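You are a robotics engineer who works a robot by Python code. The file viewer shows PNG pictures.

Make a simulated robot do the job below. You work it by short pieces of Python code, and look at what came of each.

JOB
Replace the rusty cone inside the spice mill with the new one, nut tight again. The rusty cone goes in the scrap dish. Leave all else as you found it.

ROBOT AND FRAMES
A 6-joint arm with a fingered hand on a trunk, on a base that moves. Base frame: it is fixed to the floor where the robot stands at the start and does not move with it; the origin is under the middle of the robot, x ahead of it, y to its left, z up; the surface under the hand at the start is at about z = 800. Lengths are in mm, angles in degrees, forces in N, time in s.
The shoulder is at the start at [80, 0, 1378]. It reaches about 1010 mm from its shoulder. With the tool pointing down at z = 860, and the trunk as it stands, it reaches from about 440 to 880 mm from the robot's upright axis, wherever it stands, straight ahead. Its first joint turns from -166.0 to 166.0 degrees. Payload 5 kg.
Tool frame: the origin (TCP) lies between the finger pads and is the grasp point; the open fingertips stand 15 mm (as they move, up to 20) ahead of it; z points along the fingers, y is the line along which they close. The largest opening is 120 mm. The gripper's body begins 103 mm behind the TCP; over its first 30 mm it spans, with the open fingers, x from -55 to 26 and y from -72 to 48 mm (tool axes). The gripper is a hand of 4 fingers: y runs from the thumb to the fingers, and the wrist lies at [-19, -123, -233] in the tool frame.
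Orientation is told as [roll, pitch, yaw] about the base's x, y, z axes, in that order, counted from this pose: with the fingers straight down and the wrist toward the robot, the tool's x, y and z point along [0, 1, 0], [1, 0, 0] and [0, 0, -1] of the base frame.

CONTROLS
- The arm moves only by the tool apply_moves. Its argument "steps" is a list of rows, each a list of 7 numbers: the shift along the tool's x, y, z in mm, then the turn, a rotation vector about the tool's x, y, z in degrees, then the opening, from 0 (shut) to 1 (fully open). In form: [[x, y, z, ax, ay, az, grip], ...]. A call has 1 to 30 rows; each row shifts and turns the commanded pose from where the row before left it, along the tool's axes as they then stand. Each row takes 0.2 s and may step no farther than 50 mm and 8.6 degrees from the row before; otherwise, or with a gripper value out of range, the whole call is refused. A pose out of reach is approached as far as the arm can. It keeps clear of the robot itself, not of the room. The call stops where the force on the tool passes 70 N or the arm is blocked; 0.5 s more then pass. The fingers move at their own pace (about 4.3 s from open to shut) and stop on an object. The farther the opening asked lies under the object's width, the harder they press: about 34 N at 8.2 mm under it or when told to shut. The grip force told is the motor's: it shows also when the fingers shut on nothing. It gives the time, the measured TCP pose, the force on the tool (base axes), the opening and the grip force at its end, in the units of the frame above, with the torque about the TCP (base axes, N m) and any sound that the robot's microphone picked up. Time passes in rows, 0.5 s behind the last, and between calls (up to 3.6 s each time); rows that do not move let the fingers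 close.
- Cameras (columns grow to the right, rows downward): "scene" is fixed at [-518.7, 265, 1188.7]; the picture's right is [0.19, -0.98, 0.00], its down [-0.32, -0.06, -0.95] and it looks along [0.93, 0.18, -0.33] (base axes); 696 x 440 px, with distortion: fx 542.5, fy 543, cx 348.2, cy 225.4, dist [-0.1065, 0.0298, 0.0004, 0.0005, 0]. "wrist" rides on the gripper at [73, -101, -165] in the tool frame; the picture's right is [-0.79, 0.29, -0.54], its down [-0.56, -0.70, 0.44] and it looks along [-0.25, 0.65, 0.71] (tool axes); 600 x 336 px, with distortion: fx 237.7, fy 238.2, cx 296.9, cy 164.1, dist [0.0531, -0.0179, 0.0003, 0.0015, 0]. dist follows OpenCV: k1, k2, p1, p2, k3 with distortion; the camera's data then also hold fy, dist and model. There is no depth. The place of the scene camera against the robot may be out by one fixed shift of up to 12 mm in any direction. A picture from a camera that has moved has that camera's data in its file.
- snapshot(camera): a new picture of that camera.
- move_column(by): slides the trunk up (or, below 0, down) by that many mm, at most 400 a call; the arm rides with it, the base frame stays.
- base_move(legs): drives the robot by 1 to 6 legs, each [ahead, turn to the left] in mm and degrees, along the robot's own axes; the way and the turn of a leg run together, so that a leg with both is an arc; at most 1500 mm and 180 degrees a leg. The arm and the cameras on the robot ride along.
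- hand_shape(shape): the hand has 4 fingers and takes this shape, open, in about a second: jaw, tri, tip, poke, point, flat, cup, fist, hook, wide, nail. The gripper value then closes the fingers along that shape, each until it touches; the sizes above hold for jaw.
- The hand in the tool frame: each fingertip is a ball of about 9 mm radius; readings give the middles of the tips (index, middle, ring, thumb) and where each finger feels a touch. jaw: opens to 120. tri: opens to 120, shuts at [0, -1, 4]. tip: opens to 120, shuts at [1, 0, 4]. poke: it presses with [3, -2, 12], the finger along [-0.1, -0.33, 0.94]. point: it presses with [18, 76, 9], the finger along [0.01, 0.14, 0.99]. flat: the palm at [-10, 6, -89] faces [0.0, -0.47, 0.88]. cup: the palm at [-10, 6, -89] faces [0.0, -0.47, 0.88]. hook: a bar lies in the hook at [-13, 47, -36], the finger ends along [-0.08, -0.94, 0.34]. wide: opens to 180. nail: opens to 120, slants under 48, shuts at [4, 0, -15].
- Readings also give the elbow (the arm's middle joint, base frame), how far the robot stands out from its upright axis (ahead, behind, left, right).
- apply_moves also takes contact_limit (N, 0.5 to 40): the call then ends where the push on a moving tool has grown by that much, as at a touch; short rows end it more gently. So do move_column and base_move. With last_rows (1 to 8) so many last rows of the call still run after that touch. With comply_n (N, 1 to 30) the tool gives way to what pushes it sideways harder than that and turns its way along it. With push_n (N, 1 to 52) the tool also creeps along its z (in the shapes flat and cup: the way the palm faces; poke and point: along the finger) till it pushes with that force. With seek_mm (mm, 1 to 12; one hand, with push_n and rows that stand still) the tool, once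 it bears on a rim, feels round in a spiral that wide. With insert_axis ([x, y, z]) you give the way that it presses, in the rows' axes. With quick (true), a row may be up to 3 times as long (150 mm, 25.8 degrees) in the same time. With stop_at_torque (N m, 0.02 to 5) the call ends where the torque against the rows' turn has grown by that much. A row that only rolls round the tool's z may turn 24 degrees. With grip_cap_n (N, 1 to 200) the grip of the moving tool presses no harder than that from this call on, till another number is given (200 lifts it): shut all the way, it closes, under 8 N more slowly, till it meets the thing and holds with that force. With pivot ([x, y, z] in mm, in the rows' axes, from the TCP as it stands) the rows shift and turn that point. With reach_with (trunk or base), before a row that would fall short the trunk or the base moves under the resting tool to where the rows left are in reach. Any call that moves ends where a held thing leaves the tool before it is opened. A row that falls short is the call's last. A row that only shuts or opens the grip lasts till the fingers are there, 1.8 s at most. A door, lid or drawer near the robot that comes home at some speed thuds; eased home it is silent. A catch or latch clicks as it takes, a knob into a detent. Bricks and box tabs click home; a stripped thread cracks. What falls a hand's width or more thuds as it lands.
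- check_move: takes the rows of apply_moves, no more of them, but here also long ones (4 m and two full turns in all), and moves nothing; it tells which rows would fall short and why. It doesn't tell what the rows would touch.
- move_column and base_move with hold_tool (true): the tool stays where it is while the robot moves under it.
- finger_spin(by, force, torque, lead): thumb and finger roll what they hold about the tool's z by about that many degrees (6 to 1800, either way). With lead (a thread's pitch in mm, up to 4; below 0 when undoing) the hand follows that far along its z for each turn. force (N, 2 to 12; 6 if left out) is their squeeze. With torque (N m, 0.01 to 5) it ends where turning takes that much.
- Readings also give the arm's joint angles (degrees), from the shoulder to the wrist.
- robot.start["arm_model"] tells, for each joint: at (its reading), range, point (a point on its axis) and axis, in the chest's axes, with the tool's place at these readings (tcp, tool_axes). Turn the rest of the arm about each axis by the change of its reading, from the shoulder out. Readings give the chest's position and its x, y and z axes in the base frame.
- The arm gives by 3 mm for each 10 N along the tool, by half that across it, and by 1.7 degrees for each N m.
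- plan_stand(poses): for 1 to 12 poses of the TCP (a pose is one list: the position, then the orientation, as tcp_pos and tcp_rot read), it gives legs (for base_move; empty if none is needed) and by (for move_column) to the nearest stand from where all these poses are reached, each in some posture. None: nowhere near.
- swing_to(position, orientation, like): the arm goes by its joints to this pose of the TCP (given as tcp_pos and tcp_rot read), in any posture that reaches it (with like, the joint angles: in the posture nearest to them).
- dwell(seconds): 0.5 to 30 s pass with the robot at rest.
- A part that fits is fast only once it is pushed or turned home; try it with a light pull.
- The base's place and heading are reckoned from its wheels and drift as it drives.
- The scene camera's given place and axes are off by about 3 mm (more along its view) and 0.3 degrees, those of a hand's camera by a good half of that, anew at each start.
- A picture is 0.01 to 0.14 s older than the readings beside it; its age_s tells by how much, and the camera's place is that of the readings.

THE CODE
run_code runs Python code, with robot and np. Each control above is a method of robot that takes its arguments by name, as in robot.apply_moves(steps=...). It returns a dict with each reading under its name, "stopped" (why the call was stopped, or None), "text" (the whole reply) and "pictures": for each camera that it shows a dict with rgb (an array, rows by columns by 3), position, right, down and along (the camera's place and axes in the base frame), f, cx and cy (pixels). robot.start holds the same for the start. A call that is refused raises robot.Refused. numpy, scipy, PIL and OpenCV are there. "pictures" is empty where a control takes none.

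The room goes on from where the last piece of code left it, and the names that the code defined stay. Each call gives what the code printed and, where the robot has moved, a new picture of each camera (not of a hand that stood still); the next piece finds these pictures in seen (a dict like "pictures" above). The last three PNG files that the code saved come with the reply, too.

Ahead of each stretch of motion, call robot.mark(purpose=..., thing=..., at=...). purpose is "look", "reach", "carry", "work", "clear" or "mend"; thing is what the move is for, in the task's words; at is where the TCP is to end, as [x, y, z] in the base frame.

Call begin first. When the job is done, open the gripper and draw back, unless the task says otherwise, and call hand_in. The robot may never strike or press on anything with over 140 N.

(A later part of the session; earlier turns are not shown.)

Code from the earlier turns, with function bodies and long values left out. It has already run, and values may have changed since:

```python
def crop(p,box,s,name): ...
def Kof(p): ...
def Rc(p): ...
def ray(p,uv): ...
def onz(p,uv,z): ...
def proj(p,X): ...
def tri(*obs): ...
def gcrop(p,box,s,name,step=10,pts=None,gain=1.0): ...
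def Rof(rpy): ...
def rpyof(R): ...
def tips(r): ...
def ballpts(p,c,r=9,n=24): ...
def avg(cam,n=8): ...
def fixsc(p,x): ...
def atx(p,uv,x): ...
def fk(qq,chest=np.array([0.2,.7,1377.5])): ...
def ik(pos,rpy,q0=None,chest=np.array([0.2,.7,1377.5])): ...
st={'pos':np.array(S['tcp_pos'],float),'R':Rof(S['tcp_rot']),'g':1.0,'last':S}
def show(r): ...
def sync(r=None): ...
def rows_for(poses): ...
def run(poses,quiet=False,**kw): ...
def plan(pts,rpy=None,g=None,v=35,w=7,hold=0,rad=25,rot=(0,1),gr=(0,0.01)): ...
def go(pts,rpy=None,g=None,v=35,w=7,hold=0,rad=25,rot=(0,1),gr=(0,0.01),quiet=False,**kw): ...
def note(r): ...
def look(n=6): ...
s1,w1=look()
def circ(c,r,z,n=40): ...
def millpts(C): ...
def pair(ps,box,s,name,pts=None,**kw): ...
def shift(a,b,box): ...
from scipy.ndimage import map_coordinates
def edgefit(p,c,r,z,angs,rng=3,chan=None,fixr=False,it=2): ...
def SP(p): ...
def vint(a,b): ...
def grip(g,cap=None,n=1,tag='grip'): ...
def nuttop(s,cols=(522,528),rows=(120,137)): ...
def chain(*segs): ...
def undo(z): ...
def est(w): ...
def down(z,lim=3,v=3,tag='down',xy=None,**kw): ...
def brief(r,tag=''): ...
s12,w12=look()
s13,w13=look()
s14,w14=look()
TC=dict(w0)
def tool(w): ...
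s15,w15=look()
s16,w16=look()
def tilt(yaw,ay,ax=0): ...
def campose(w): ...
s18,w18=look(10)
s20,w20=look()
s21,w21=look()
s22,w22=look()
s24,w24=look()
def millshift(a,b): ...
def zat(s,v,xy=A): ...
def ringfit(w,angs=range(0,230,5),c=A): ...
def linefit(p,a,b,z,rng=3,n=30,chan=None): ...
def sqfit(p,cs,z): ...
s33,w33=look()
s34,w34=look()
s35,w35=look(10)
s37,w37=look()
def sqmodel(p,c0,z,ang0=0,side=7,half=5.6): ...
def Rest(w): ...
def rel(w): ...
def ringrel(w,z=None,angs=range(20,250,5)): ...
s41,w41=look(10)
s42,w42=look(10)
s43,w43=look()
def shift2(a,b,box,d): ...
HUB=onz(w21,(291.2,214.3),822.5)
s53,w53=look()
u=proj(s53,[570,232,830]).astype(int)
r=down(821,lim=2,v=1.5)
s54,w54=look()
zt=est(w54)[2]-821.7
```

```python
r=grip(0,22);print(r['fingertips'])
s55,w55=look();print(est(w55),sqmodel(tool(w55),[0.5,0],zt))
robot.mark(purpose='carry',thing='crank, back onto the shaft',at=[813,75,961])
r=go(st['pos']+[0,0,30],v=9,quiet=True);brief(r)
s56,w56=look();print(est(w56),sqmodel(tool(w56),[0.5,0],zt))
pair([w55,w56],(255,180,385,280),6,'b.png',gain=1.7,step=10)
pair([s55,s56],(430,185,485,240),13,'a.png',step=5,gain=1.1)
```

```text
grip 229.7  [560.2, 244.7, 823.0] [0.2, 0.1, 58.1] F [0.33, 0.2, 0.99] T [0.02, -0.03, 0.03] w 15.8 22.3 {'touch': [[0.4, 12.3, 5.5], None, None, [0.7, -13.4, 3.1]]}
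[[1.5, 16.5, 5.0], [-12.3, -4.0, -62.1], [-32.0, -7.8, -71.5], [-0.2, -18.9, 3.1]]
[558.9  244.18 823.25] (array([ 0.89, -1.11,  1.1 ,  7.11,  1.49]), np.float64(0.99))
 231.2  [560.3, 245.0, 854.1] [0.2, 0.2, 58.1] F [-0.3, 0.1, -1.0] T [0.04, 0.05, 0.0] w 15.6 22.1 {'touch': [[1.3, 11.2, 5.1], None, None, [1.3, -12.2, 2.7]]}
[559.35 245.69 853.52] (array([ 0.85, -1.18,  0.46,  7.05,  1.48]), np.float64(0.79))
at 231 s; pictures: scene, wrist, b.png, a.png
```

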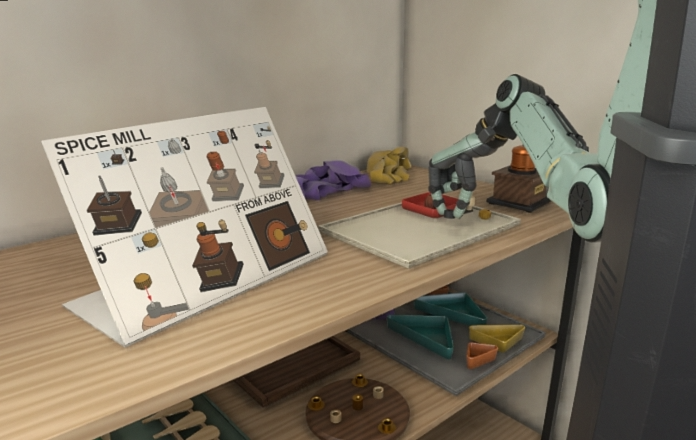

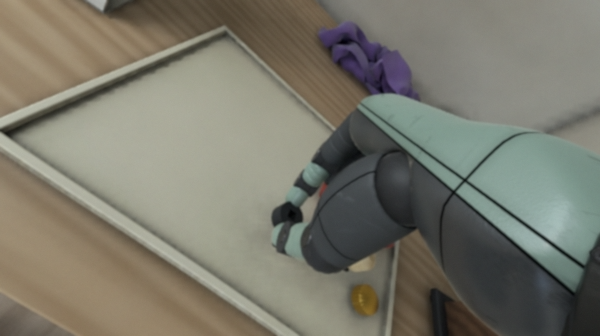

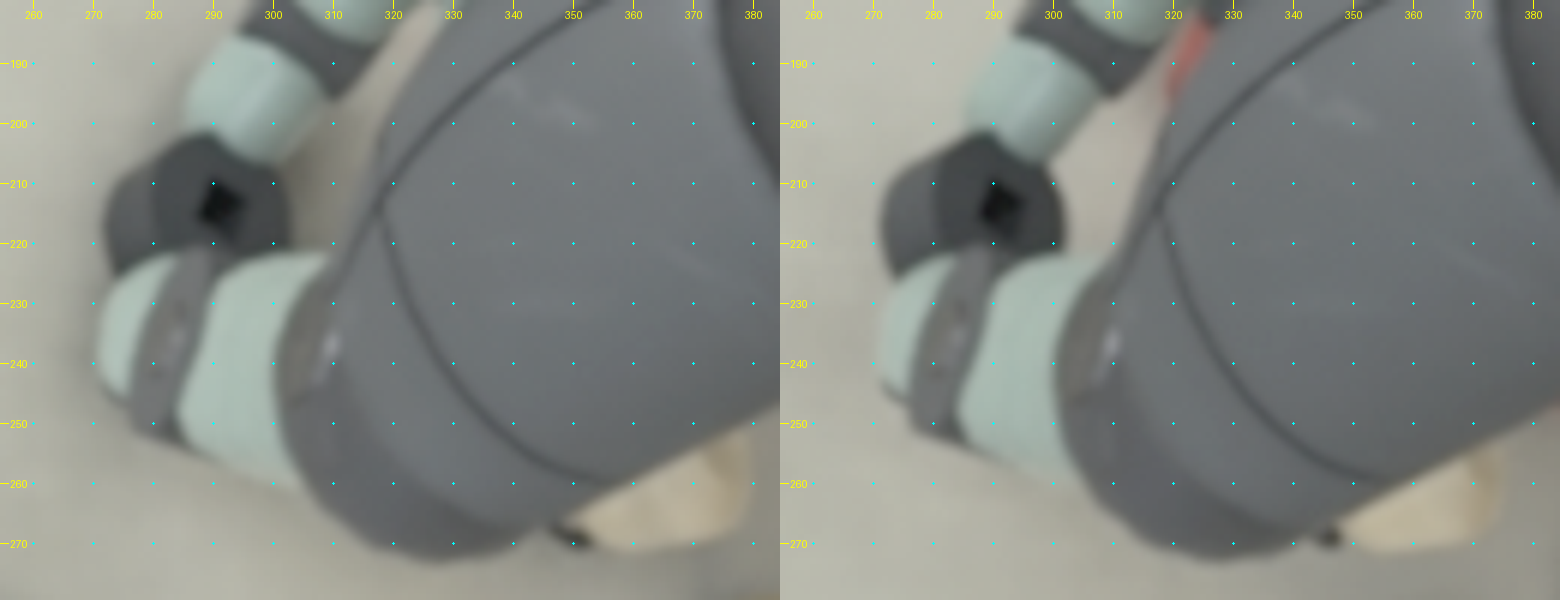

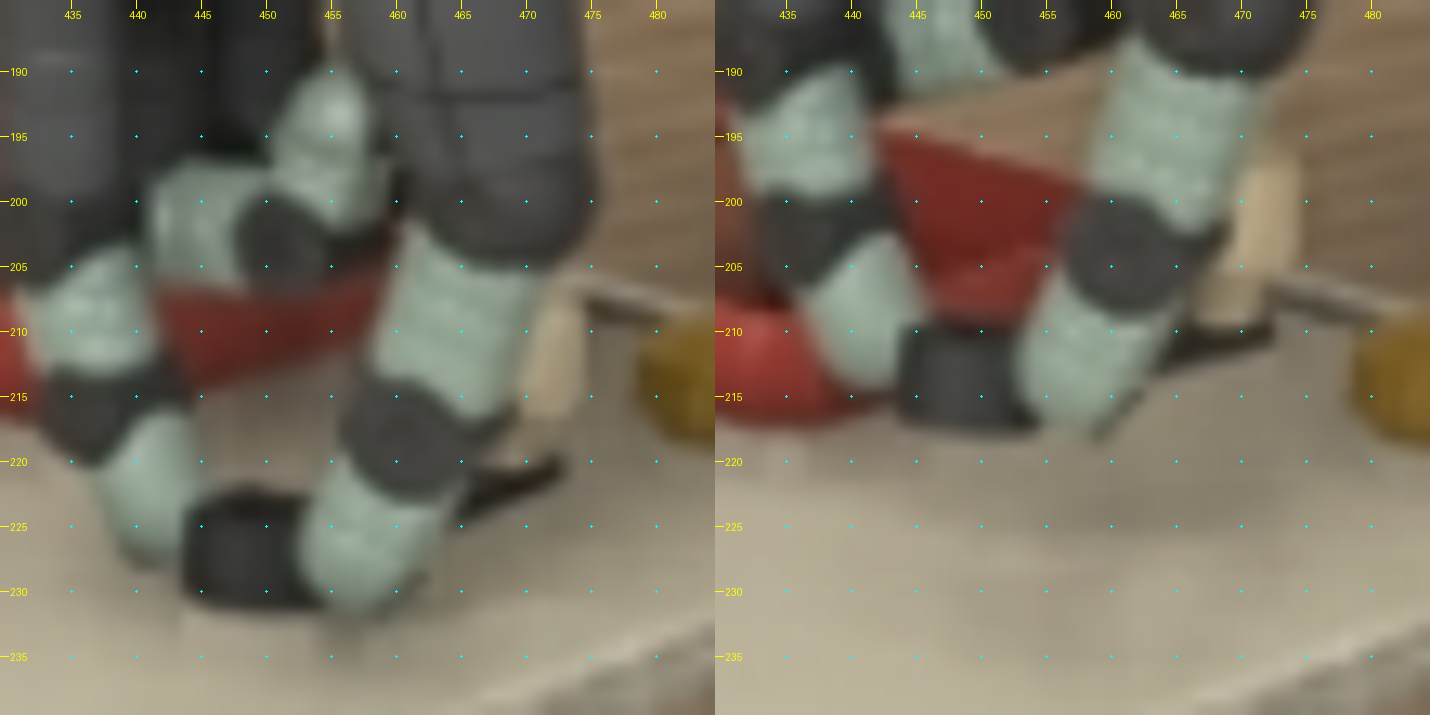

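```python
st['pos']=np.array([559.3,245.0,853.5])
r=go([[559.3,245,930],[700,148,1025],[811.9,75.4,1028],[811.9,75.4,992]],tilt(59.5,-7),v=32,rad=40,rot=(.1,.7),quiet=True);brief(r)
s57,w57=look(10);print(est(w57),sqmodel(tool(w57),[0.5,0],zt))
pair([w18,w57],(225,180,385,280),5,'b.png',gain=1.7,step=10)
pair([s1,s57],(505,112,550,155),17,'a.png',step=5,gain=1.1)
```

```text
234.7  [809.5, 73.9, 991.1] [-6.7, 0.2, 59.2] F [-0.1, 0.2, 0.1] T [0.01, 0.02, -0.01] w 15.6 21.8 {'touch': [[0.6, 10.7, 5.0], None, None, [1.9, -12.8, 4.2]]}
[809.83  74.45 990.93] (array([ 1.67, -1.49,  6.55,  7.07,  1.56]), np.float64(0.8))
at 235 s; pictures: scene, wrist, b.png, a.png
```

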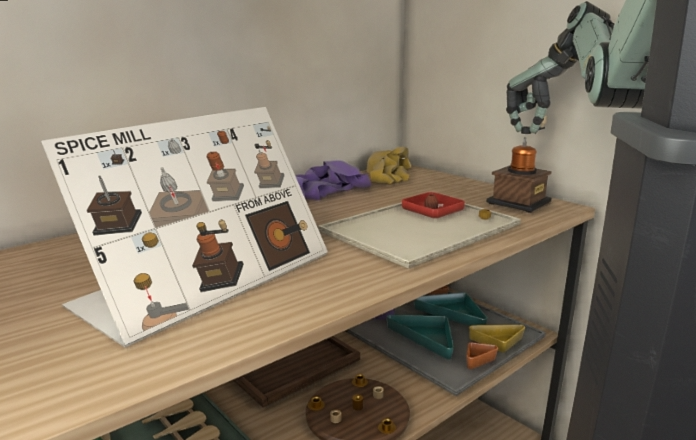

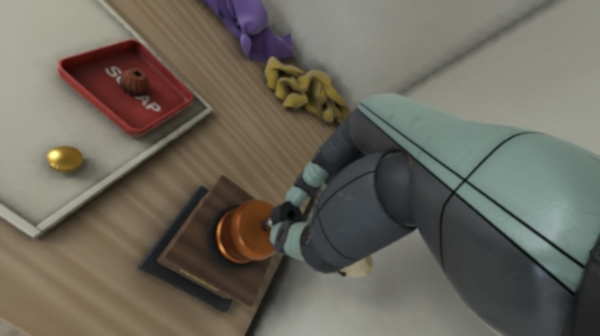

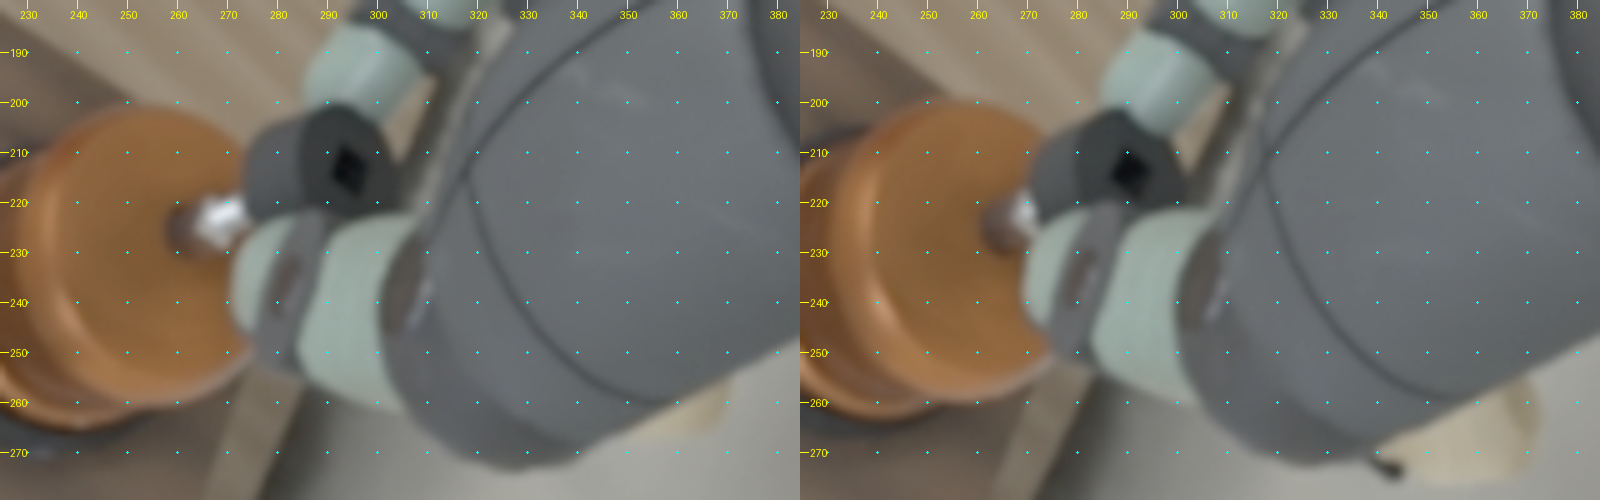

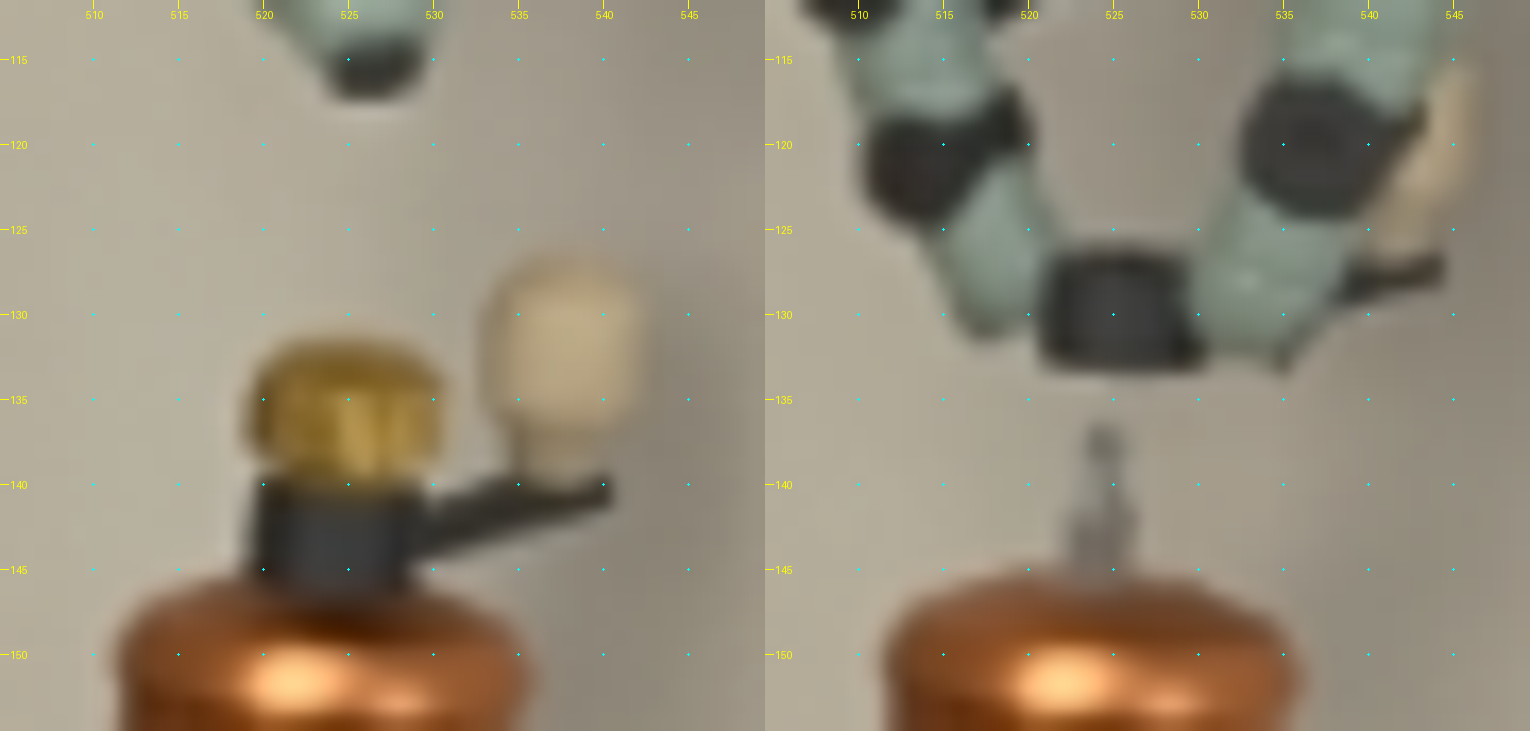

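```python
def boxrel(w,z=None):
    z=est(w)[2] if z is None else z
    q=rel(w);c=np.array([811.3,75.2])-est(w)[:2];out=[]
    a=np.radians(-32);e1=np.array([np.cos(a),np.sin(a)]);e2=np.array([-e1[1],e1[0]])
    def edge(n,t,half,ts,zz,sign):
        ds=np.arange(half-4.5,half+4.5,.1);prof=0
        for s_ in ts:
            X=np.c_[c+np.outer(ds,n)+s_*t,np.full(len(ds),zz-z)];uv=proj(q,X)
            prof=prof+map_coordinates(SP(q)[0],[uv[:,1],uv[:,0]],order=3,prefilter=False)
        g=np.gradient(prof)*sign;i=g.argmax();m=g>.6*g[i];return (ds[m]*g[m]).sum()/g[m].sum()-half
    d2=edge(e2,e1,53,np.arange(-45,-5,2),881,1)
    d1=edge(-e1,e2,58,np.arange(-40,40,4),805,1)
    return c+d2*e2-d1*e1
for n,w in dict(w14=w14,w16=w16,w18=w18,w22=w22,w24=w24,w33=w33,w34=w34,w35=w35,w41=w41,w42=w42,w43=w43,w57=w57).items(): b=boxrel(w);print(n,b,b+est(w)[:2])
for n,w,c in (('w16',w16,[.1,-.7,-2]),('w33',w33,[-.25,.4,-10]),('w34',w34,[-.25,.4,-10]),('w42',w42,[-.4,.8,-12]),('w43',w43,[-.2,.6,-12]),('w57',w57,[1.67,-1.49,1.7])): print(n,(Rest(w)@c)[:2]-boxrel(w))
```

```text
w14 [-0.15  4.13] [810.48  75.29]
w16 [-3.68  0.77] [810.    75.24]
w18 [-2.9   1.03] [810.12  75.52]
w22 [-0.14 -0.94] [811.36  75.11]
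w24 [-0.59  0.09] [810.06  75.43]
w33 [-0.73  1.34] [810.1   75.71]
w34 [-0.36  2.37] [810.96  75.47]
w35 [-0.14  1.22] [810.15  76.57]
w41 [0.08 2.75] [810.7   75.06]
w42 [0.34 1.68] [810.46  75.84]
w43 [-1.22  0.42] [809.41  75.48]
w57 [0.56 1.13] [810.39  75.58]
w16 [ 3.21 -1.3 ]
w33 [ 1.08 -1.15]
w34 [ 0.78 -2.18]
w42 [ 0.33 -1.18]
w43 [1.65 0.  ]
w57 [-2.58 -1.67]
at 235 s; pictures: none, as the robot has not moved
```

```python
r=go(st['pos']+[2.8,0.4,-4.5],tilt(65,-7),v=2,w=2,quiet=True);brief(r)
s58,w58=look(10);h=sqmodel(tool(w58),[1.5,-1],zt);print(est(w58),h,(Rest(w58)@np.r_[h[0][:2],zt])[:2]-boxrel(w58))
pair([w57,w58],(225,180,385,285),5,'b.png',gain=1.7,step=10)
pair([s1,s58],(505,112,550,155),17,'a.png',step=5,gain=1.1)
```

```text
236.0  [815.0, 74.7, 984.9] [-6.9, 0.1, 65.2] F [-0.1, 0.5, -1.2] T [0.0, 0.01, 0.0] w 15.6 22.0 {'touch': [[1.1, 10.5, 5.5], None, None, [1.9, -12.4, 3.9]]}
[814.44  75.01 985.41] (array([ 1.57, -1.69,  6.21,  7.45,  1.7 ]), np.float64(1.16)) [ 2.33 -0.25]
at 236 s; pictures: scene, wrist, b.png, a.png
```

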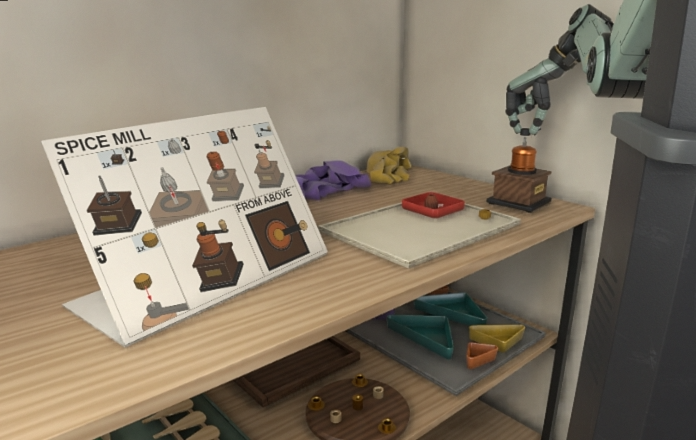

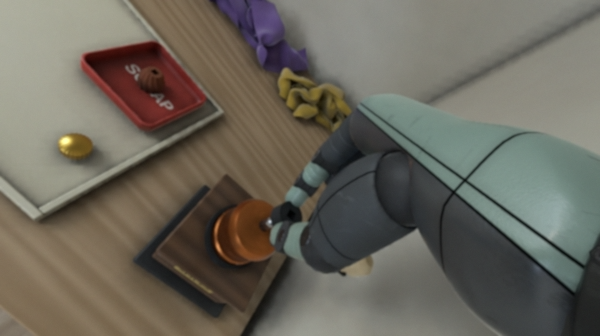

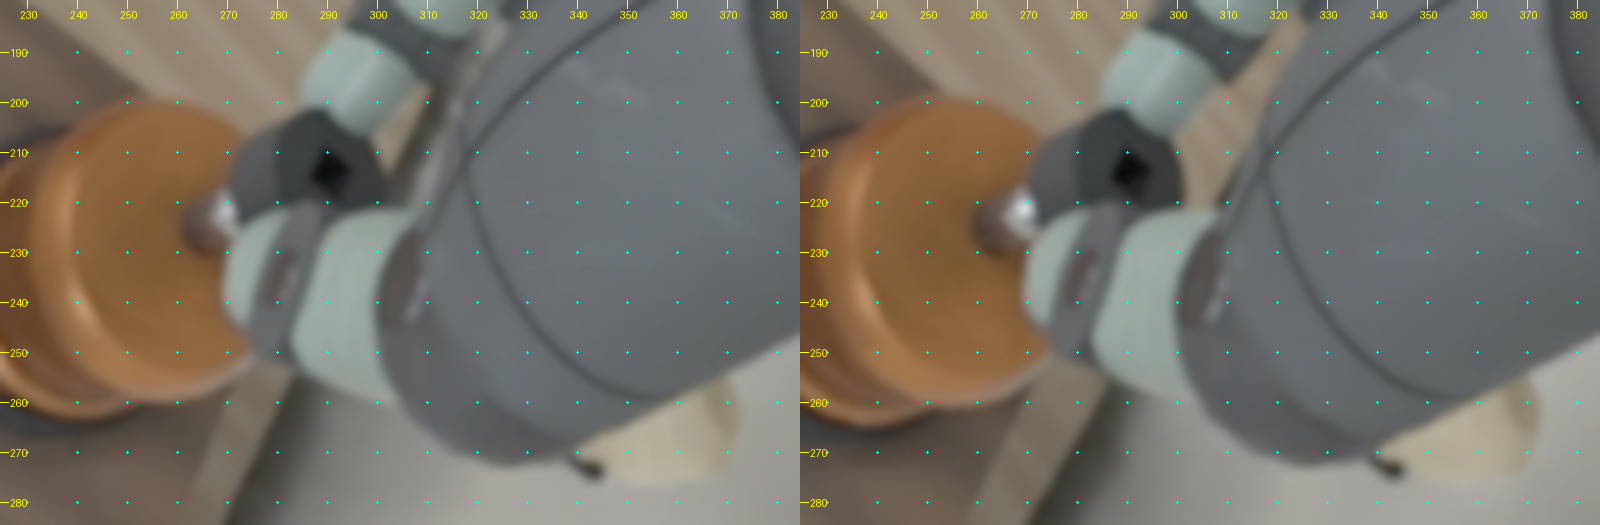

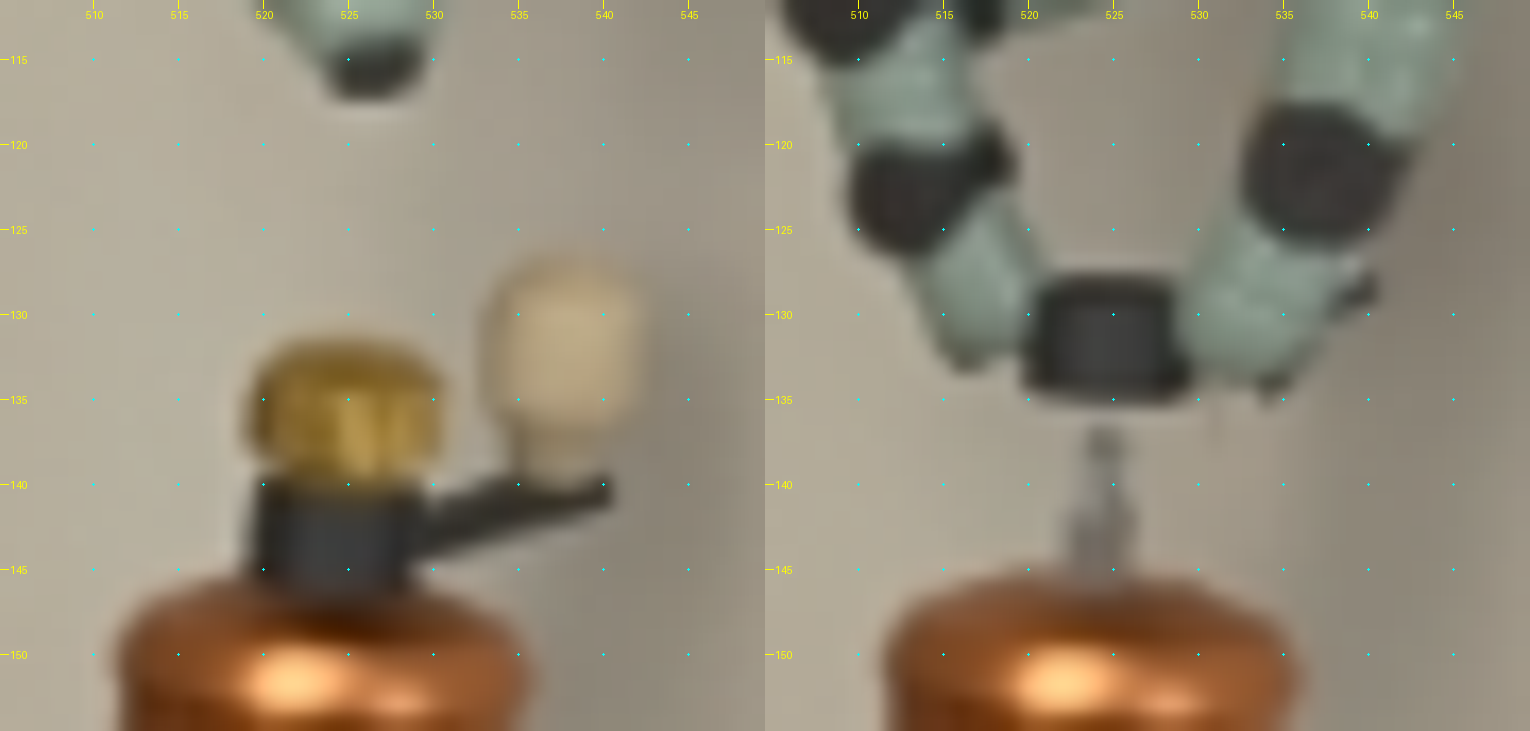

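```python
st['pos'][2]=985.5
p0=st['pos'].copy();Rk=Rof(tilt(64.3,-7))
ps=[(p0+[-.8,-.8,-1],Rk,0)]+[(p0+[-.8,-.8,-1-2*i],Rk,0) for i in range(1,14)]
r=run(ps,quiet=True,contact_limit=4);brief(r)
if r['stopped']: st['pos']=np.r_[ps[-1][0][:2],r['tcp_pos'][2]];st['R']=Rk
s59,w59=look(10);print(st['pos'],est(w59),boxrel(w59))
pair([w58,w59],(225,180,385,285),5,'b.png',gain=1.7,step=10)
pair([s1,s59],(505,112,550,155),17,'a.png',step=5,gain=1.1)
```

```text
239.2  [814.1, 73.4, 959.9] [-6.6, 0.1, 64.4] F [-2.1, 1.5, -0.2] T [0.02, 0.05, 0.0] w 15.6 21.9 {'touch': [[1.1, 11.5, 4.9], None, None, [1.7, -11.8, 3.5]]}
[813.9  75.  958.5] [813.71  74.11 960.05] [-3.61  0.42]
at 239 s; pictures: scene, wrist, b.png, a.png
```

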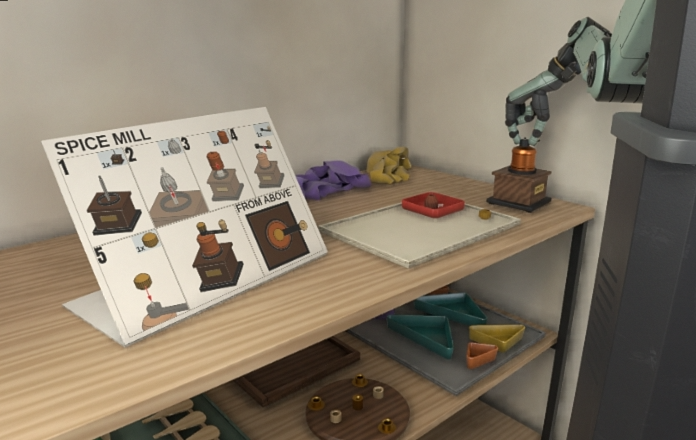

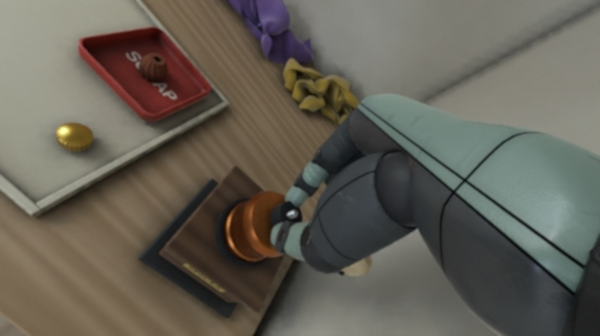

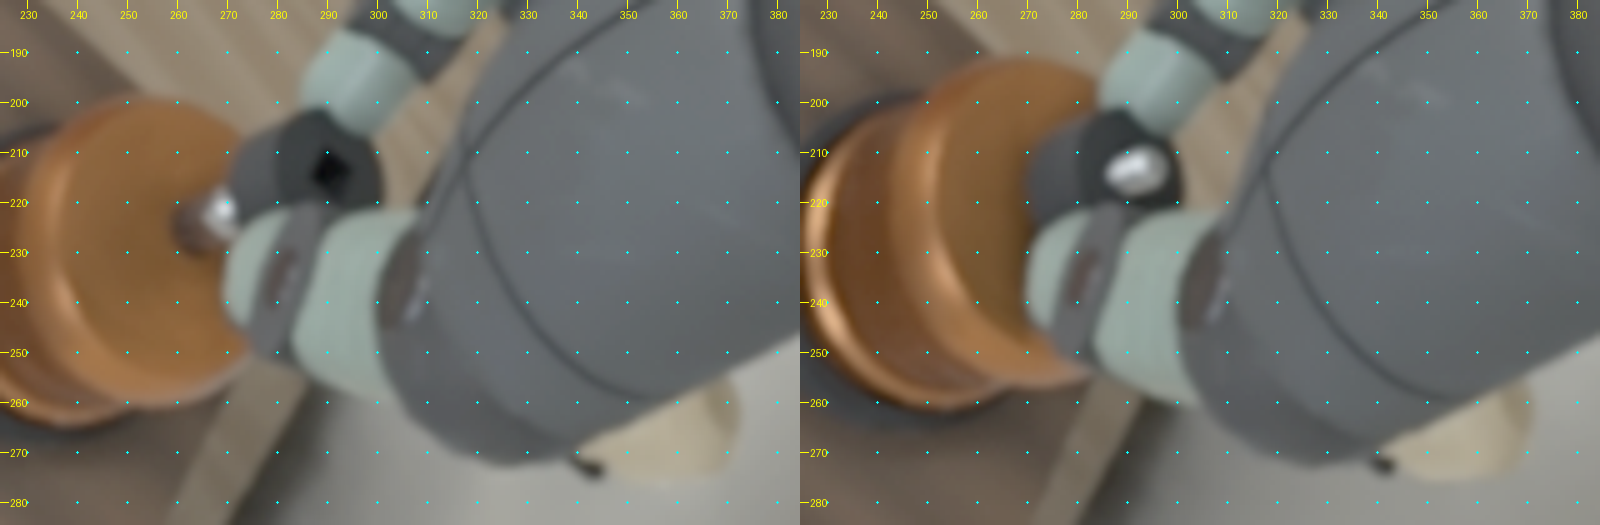

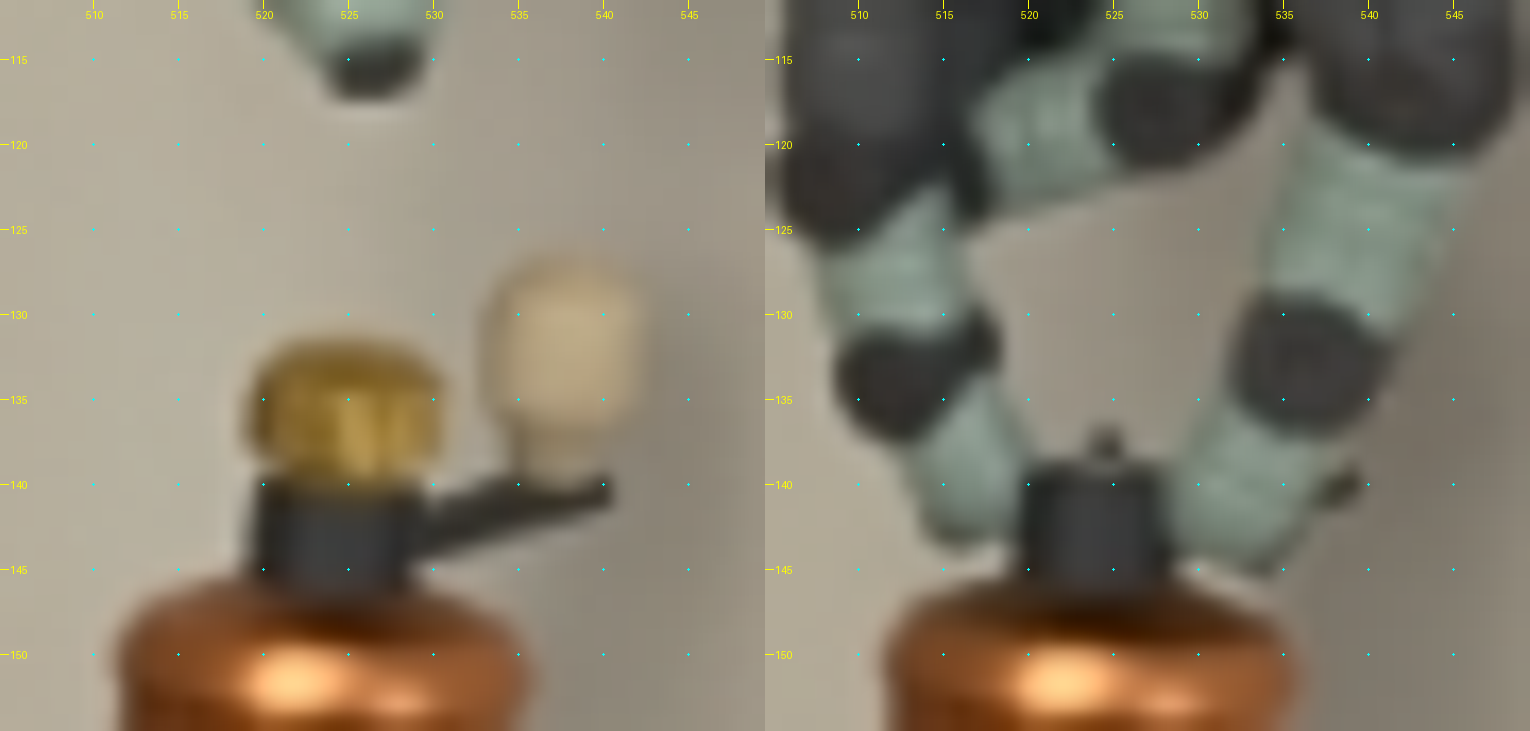

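```python
r=go(st['pos']+[-.5,.3,-1.8],v=1,hold=2,quiet=True);brief(r,'seat')
robot.mark(purpose='clear',thing='crank',at=[813,74,1010])
r=grip(.31)
s60,w60=look();print(est(w60),st['pos'])
pair([s15,s60],(505,112,550,155),17,'a.png',step=5,gain=1.1)
pair([w15,w60],(245,180,335,270),8,'b.png',gain=1.7,step=10)
print(edgefit(w13,[653,167],13,822.5,range(-70,120,8),chan=[-.5,-.5,1]),est(w13),campose(w13)[0])
print(edgefit(tool(w13),[1,1],13,1.3,range(30,230,8),chan=[-.5,-.5,1]),edgefit(tool(w12),[1,1],13,-2.7,range(110,210,8),chan=[-.5,-.5,1],fixr=True))
```

```text
seat 240.1  [813.6, 73.9, 959.8] [-6.7, 0.0, 64.3] F [-1.34, 1.96, 1.62] T [-0.01, 0.0, -0.03] w 15.6 21.9 {'touch': [[0.4, 11.0, 4.3], None, None, [2.1, -10.6, 3.6]]}
grip 241.8  [813.2, 73.0, 957.7] [-6.7, 0.1, 64.3] F [-0.43, 0.9, 0.56] T [0.01, -0.01, 0.02] w 36.0 0.0 {}
[813.81  73.22 957.35] [813.4  75.3 956.7]
(array([652.83, 166.88]), np.float64(13.04), 0.06, 24) [652.6  164.95 823.72] [653.1  165.21 823.44]
(array([1.05, 1.35]), np.float64(13.1), 0.08, 25) (array([2.52, 1.5 ]), 13, 0.65, 13)
at 242 s; pictures: scene, wrist, a.png, b.png
```

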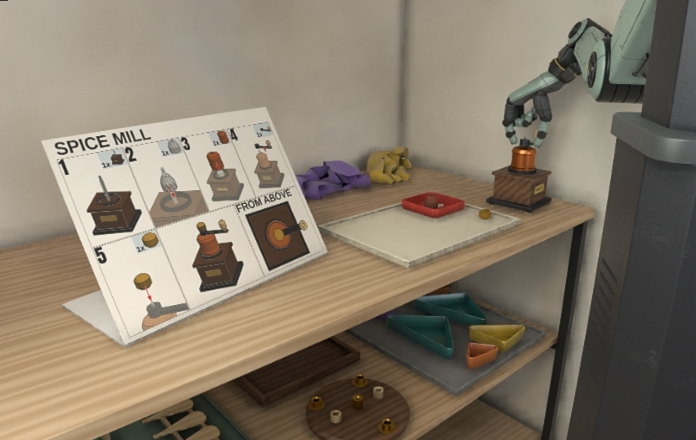

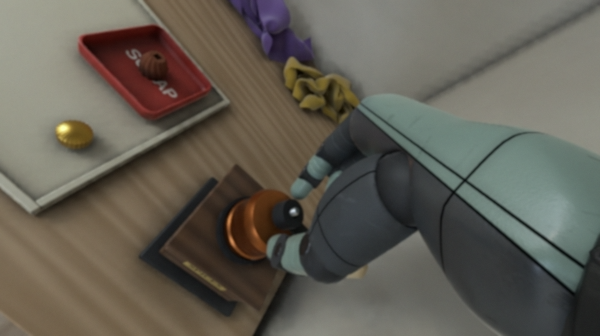

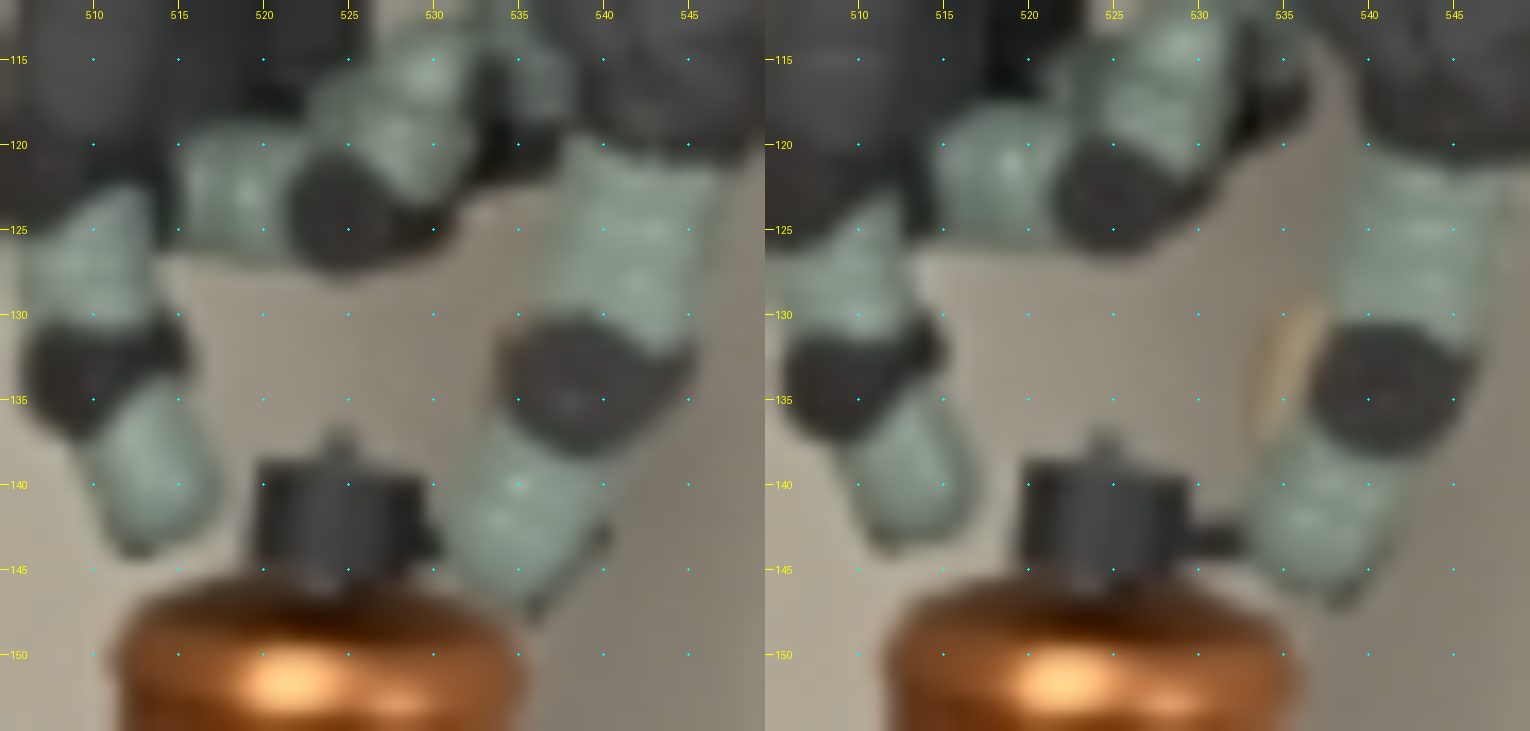

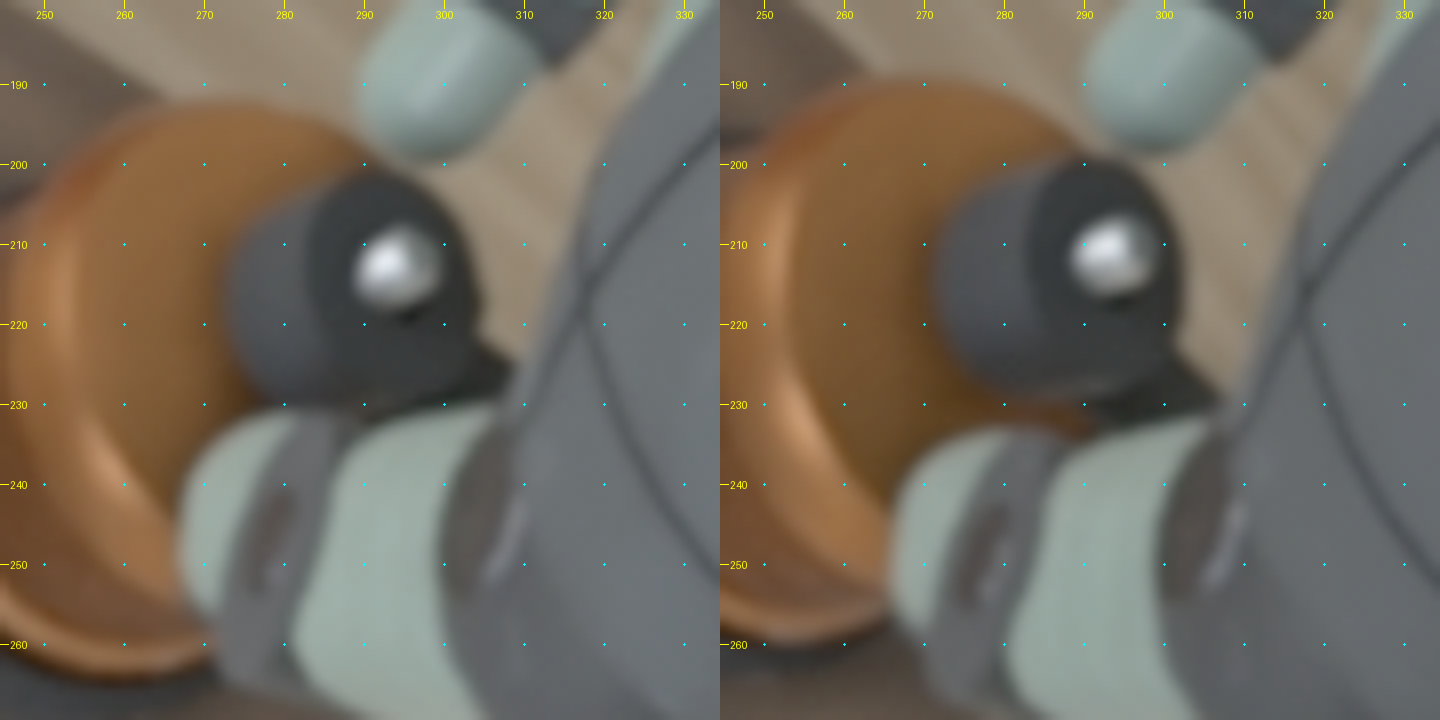

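```python
st['pos']=np.array([813.5,73.6,957.0])
robot.mark(purpose='reach',thing='nut',at=[653.7,166.9,823.5])
r=go([[813.5,73.6,1005],[720,128,985],[653.7,166.9,900],[653.7,166.9,845]],[0,0,55],g=.30,v=34,rad=30,rot=(.15,.8),quiet=True);brief(r)
s61,w61=look();print(est(w61));zt=est(w61)[2]-822.5
nf=edgefit(tool(w61),[1,0],13,zt,range(30,230,8),chan=[-.5,-.5,1],rng=4);print(nf)
pair([w61],(245,180,335,270),8,'b.png',gain=1.2,step=10)
```

```text
244.5  [651.2, 167.8, 845.6] [0.3, 0.2, 55.2] F [-0.8, -0.1, -0.3] T [0.02, 0.03, -0.02] w 35.1 0.0 {}
[651.03 168.14 845.23]
(array([-1.37, -0.35]), np.float64(12.48), 0.41, 25)
at 245 s; pictures: scene, wrist, b.png
```

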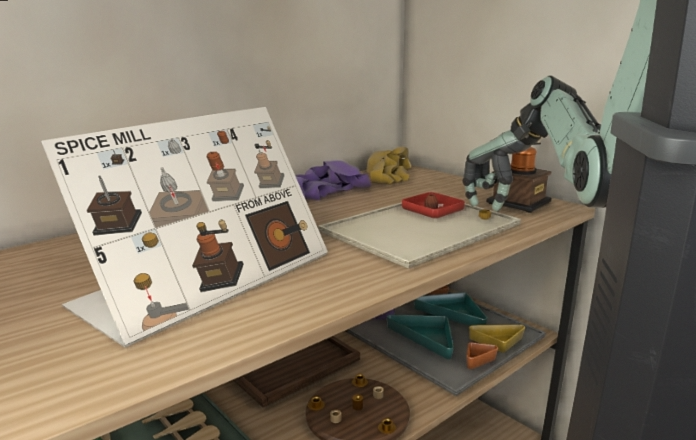

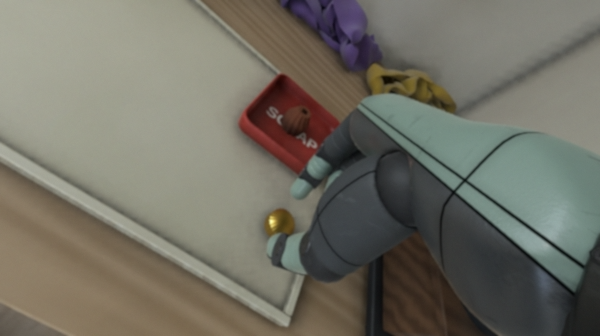

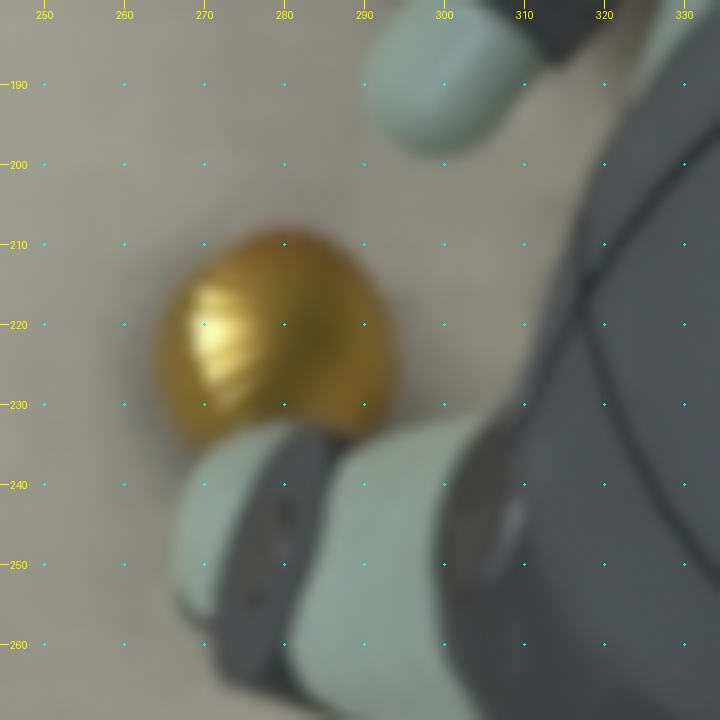

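```python
r=go([653.5,167,829],v=8,quiet=True)
r=down(820.5,lim=2,v=1.5)
s62,w62=look();print(est(w62));zt=est(w62)[2]-822.5
nf=edgefit(tool(w62),[1,0],13,zt,range(30,230,8),chan=[-.5,-.5,1],rng=4);print(nf)
if abs(nf[0][0]-.8)<1.6 and abs(nf[0][1]+.8)<2.5:
    r=grip(0,10);print(r['fingertips'])
s63,w63=look()
pair([w62,w63],(255,180,325,260),10,'b.png',gain=1.3,step=5)
pair([s62,s63],(465,192,505,228),16,'a.png',step=5,gain=1.1)
```

```text
down 247.3 stopped in row 6: the force on the tool changed by as much as was aske [652.5, 167.0, 824.2] [0.3, 0.2, 55.3] F [1.1, -0.6, 0.9] T [0.0, -0.03, -0.03] w 34.8 0.1 {'touch': [[4.2, 30.1, 16.3], None, None, None]}
[652.58 167.55 824.1 ]
(array([ 0.23, -0.23]), np.float64(13.08), 0.11, 25)
grip 248.8  [652.9, 165.8, 824.6] [0.3, 0.2, 55.3] F [-0.04, 0.08, 0.34] T [-0.01, -0.03, -0.03] w 20.6 9.8 {'touch': [[2.1, 13.0, 6.2], None, None, [-0.3, -15.1, 2.2]]}
[[1.8, 19.4, 6.0], [-10.6, -3.6, -63.1], [-33.0, -8.4, -71.7], [0.2, -21.2, 2.7]]
at 249 s; pictures: scene, wrist, b.png, a.png
```

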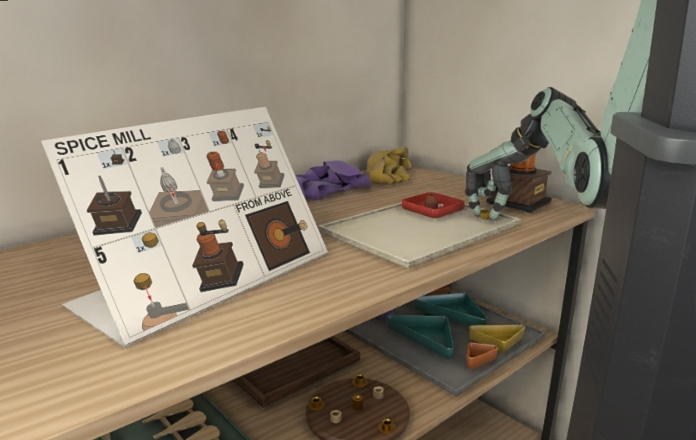

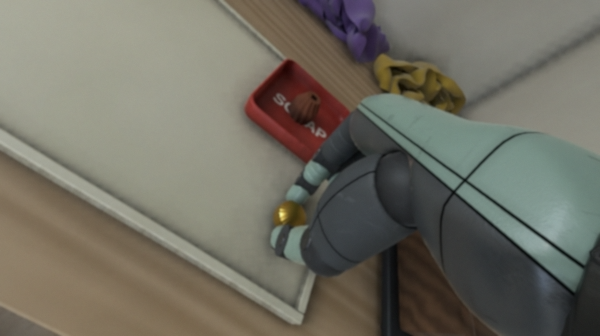

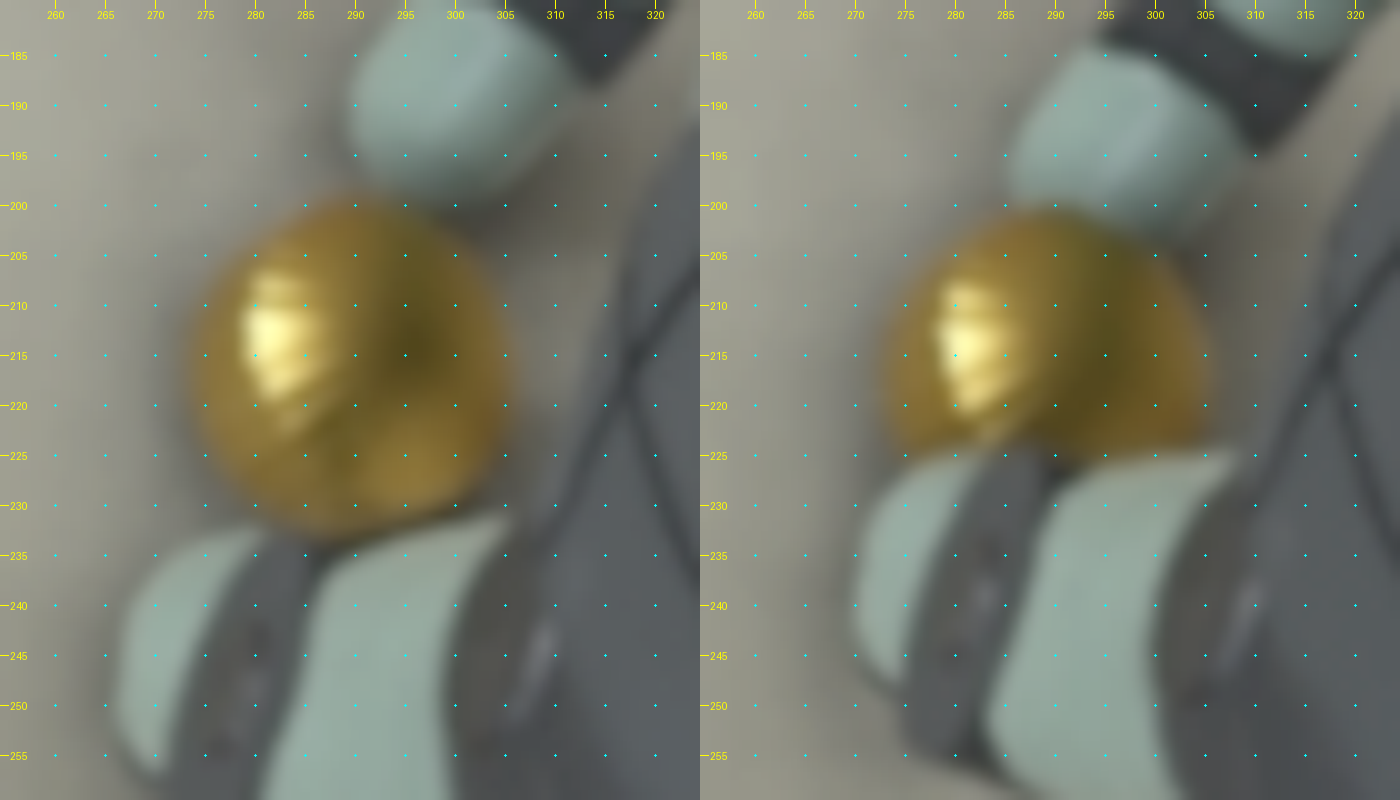

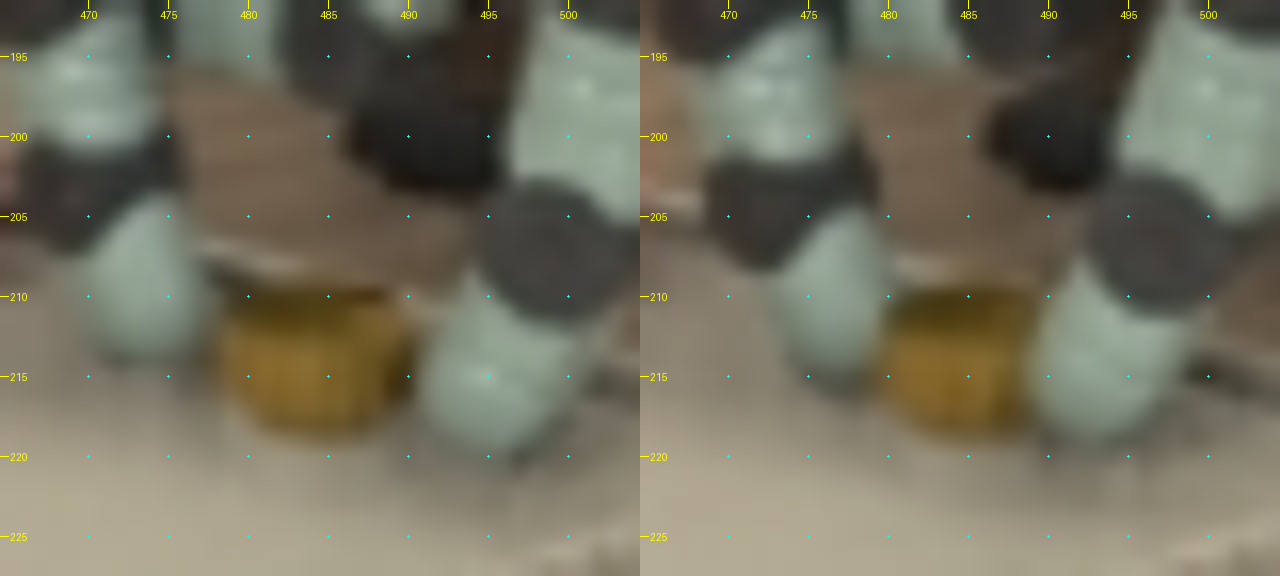

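```python
robot.mark(purpose='carry',thing='nut, onto the shaft',at=[812.3,75.6,980])
st['pos']=np.array([652.9,166.7,824.3]);st['R']=Rof([.25,.2,55.25])
r=go([[652.9,166.7,900],[720,128,1010],[812.3,75.6,1022],[812.3,75.6,995]],[0,0,60],v=34,rad=30,rot=(.15,.8),quiet=True);brief(r)
r=go([812.3,75.6,988],v=2.5,quiet=True);brief(r)
s64,w64=look(10);print(est(w64));zt=1.7
nf=edgefit(tool(w64),[1,0],13,zt,list(range(30,60,6))+list(range(125,205,6)),chan=[-.5,-.5,1],rng=3,fixr=True);print(nf,shift(w63,w64,(270,196,310,226)))
print((Rest(w64)@np.r_[nf[0],zt])[:2]-boxrel(w64), 'crank was',(Rest(w59)@[1.6,-1.6,1.7])[:2]-boxrel(w59))
pair([w63,w64],(245,180,325,260),9,'b.png',gain=1.3,step=5)
pair([s1,s64],(505,112,550,155),17,'a.png',step=5,gain=1.1)
```

```text
251.7  [812.4, 74.1, 994.8] [-0.1, -0.1, 59.5] F [-0.5, 0.0, -0.6] T [-0.02, 0.0, 0.03] w 20.9 10.0 {'touch': [[1.8, 11.6, 4.5], None, None, [0.1, -14.1, 3.4]]}
 253.0  [811.7, 75.2, 987.7] [-0.1, -0.2, 59.5] F [-0.2, -0.2, -0.3] T [0.0, -0.02, 0.0] w 20.9 10.6 {'touch': [[1.5, 11.7, 5.8], None, None, [-0.8, -13.5, 3.1]]}
[811.39  76.02 987.71]
(array([ 0.78, -1.49]), 13, 0.65, 19) (array([-0.34, -0.76], dtype=float32), 0.637)
[-0.11 -0.95] crank was [ 1.66 -1.26]
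at 253 s; pictures: scene, wrist, b.png, a.png
```

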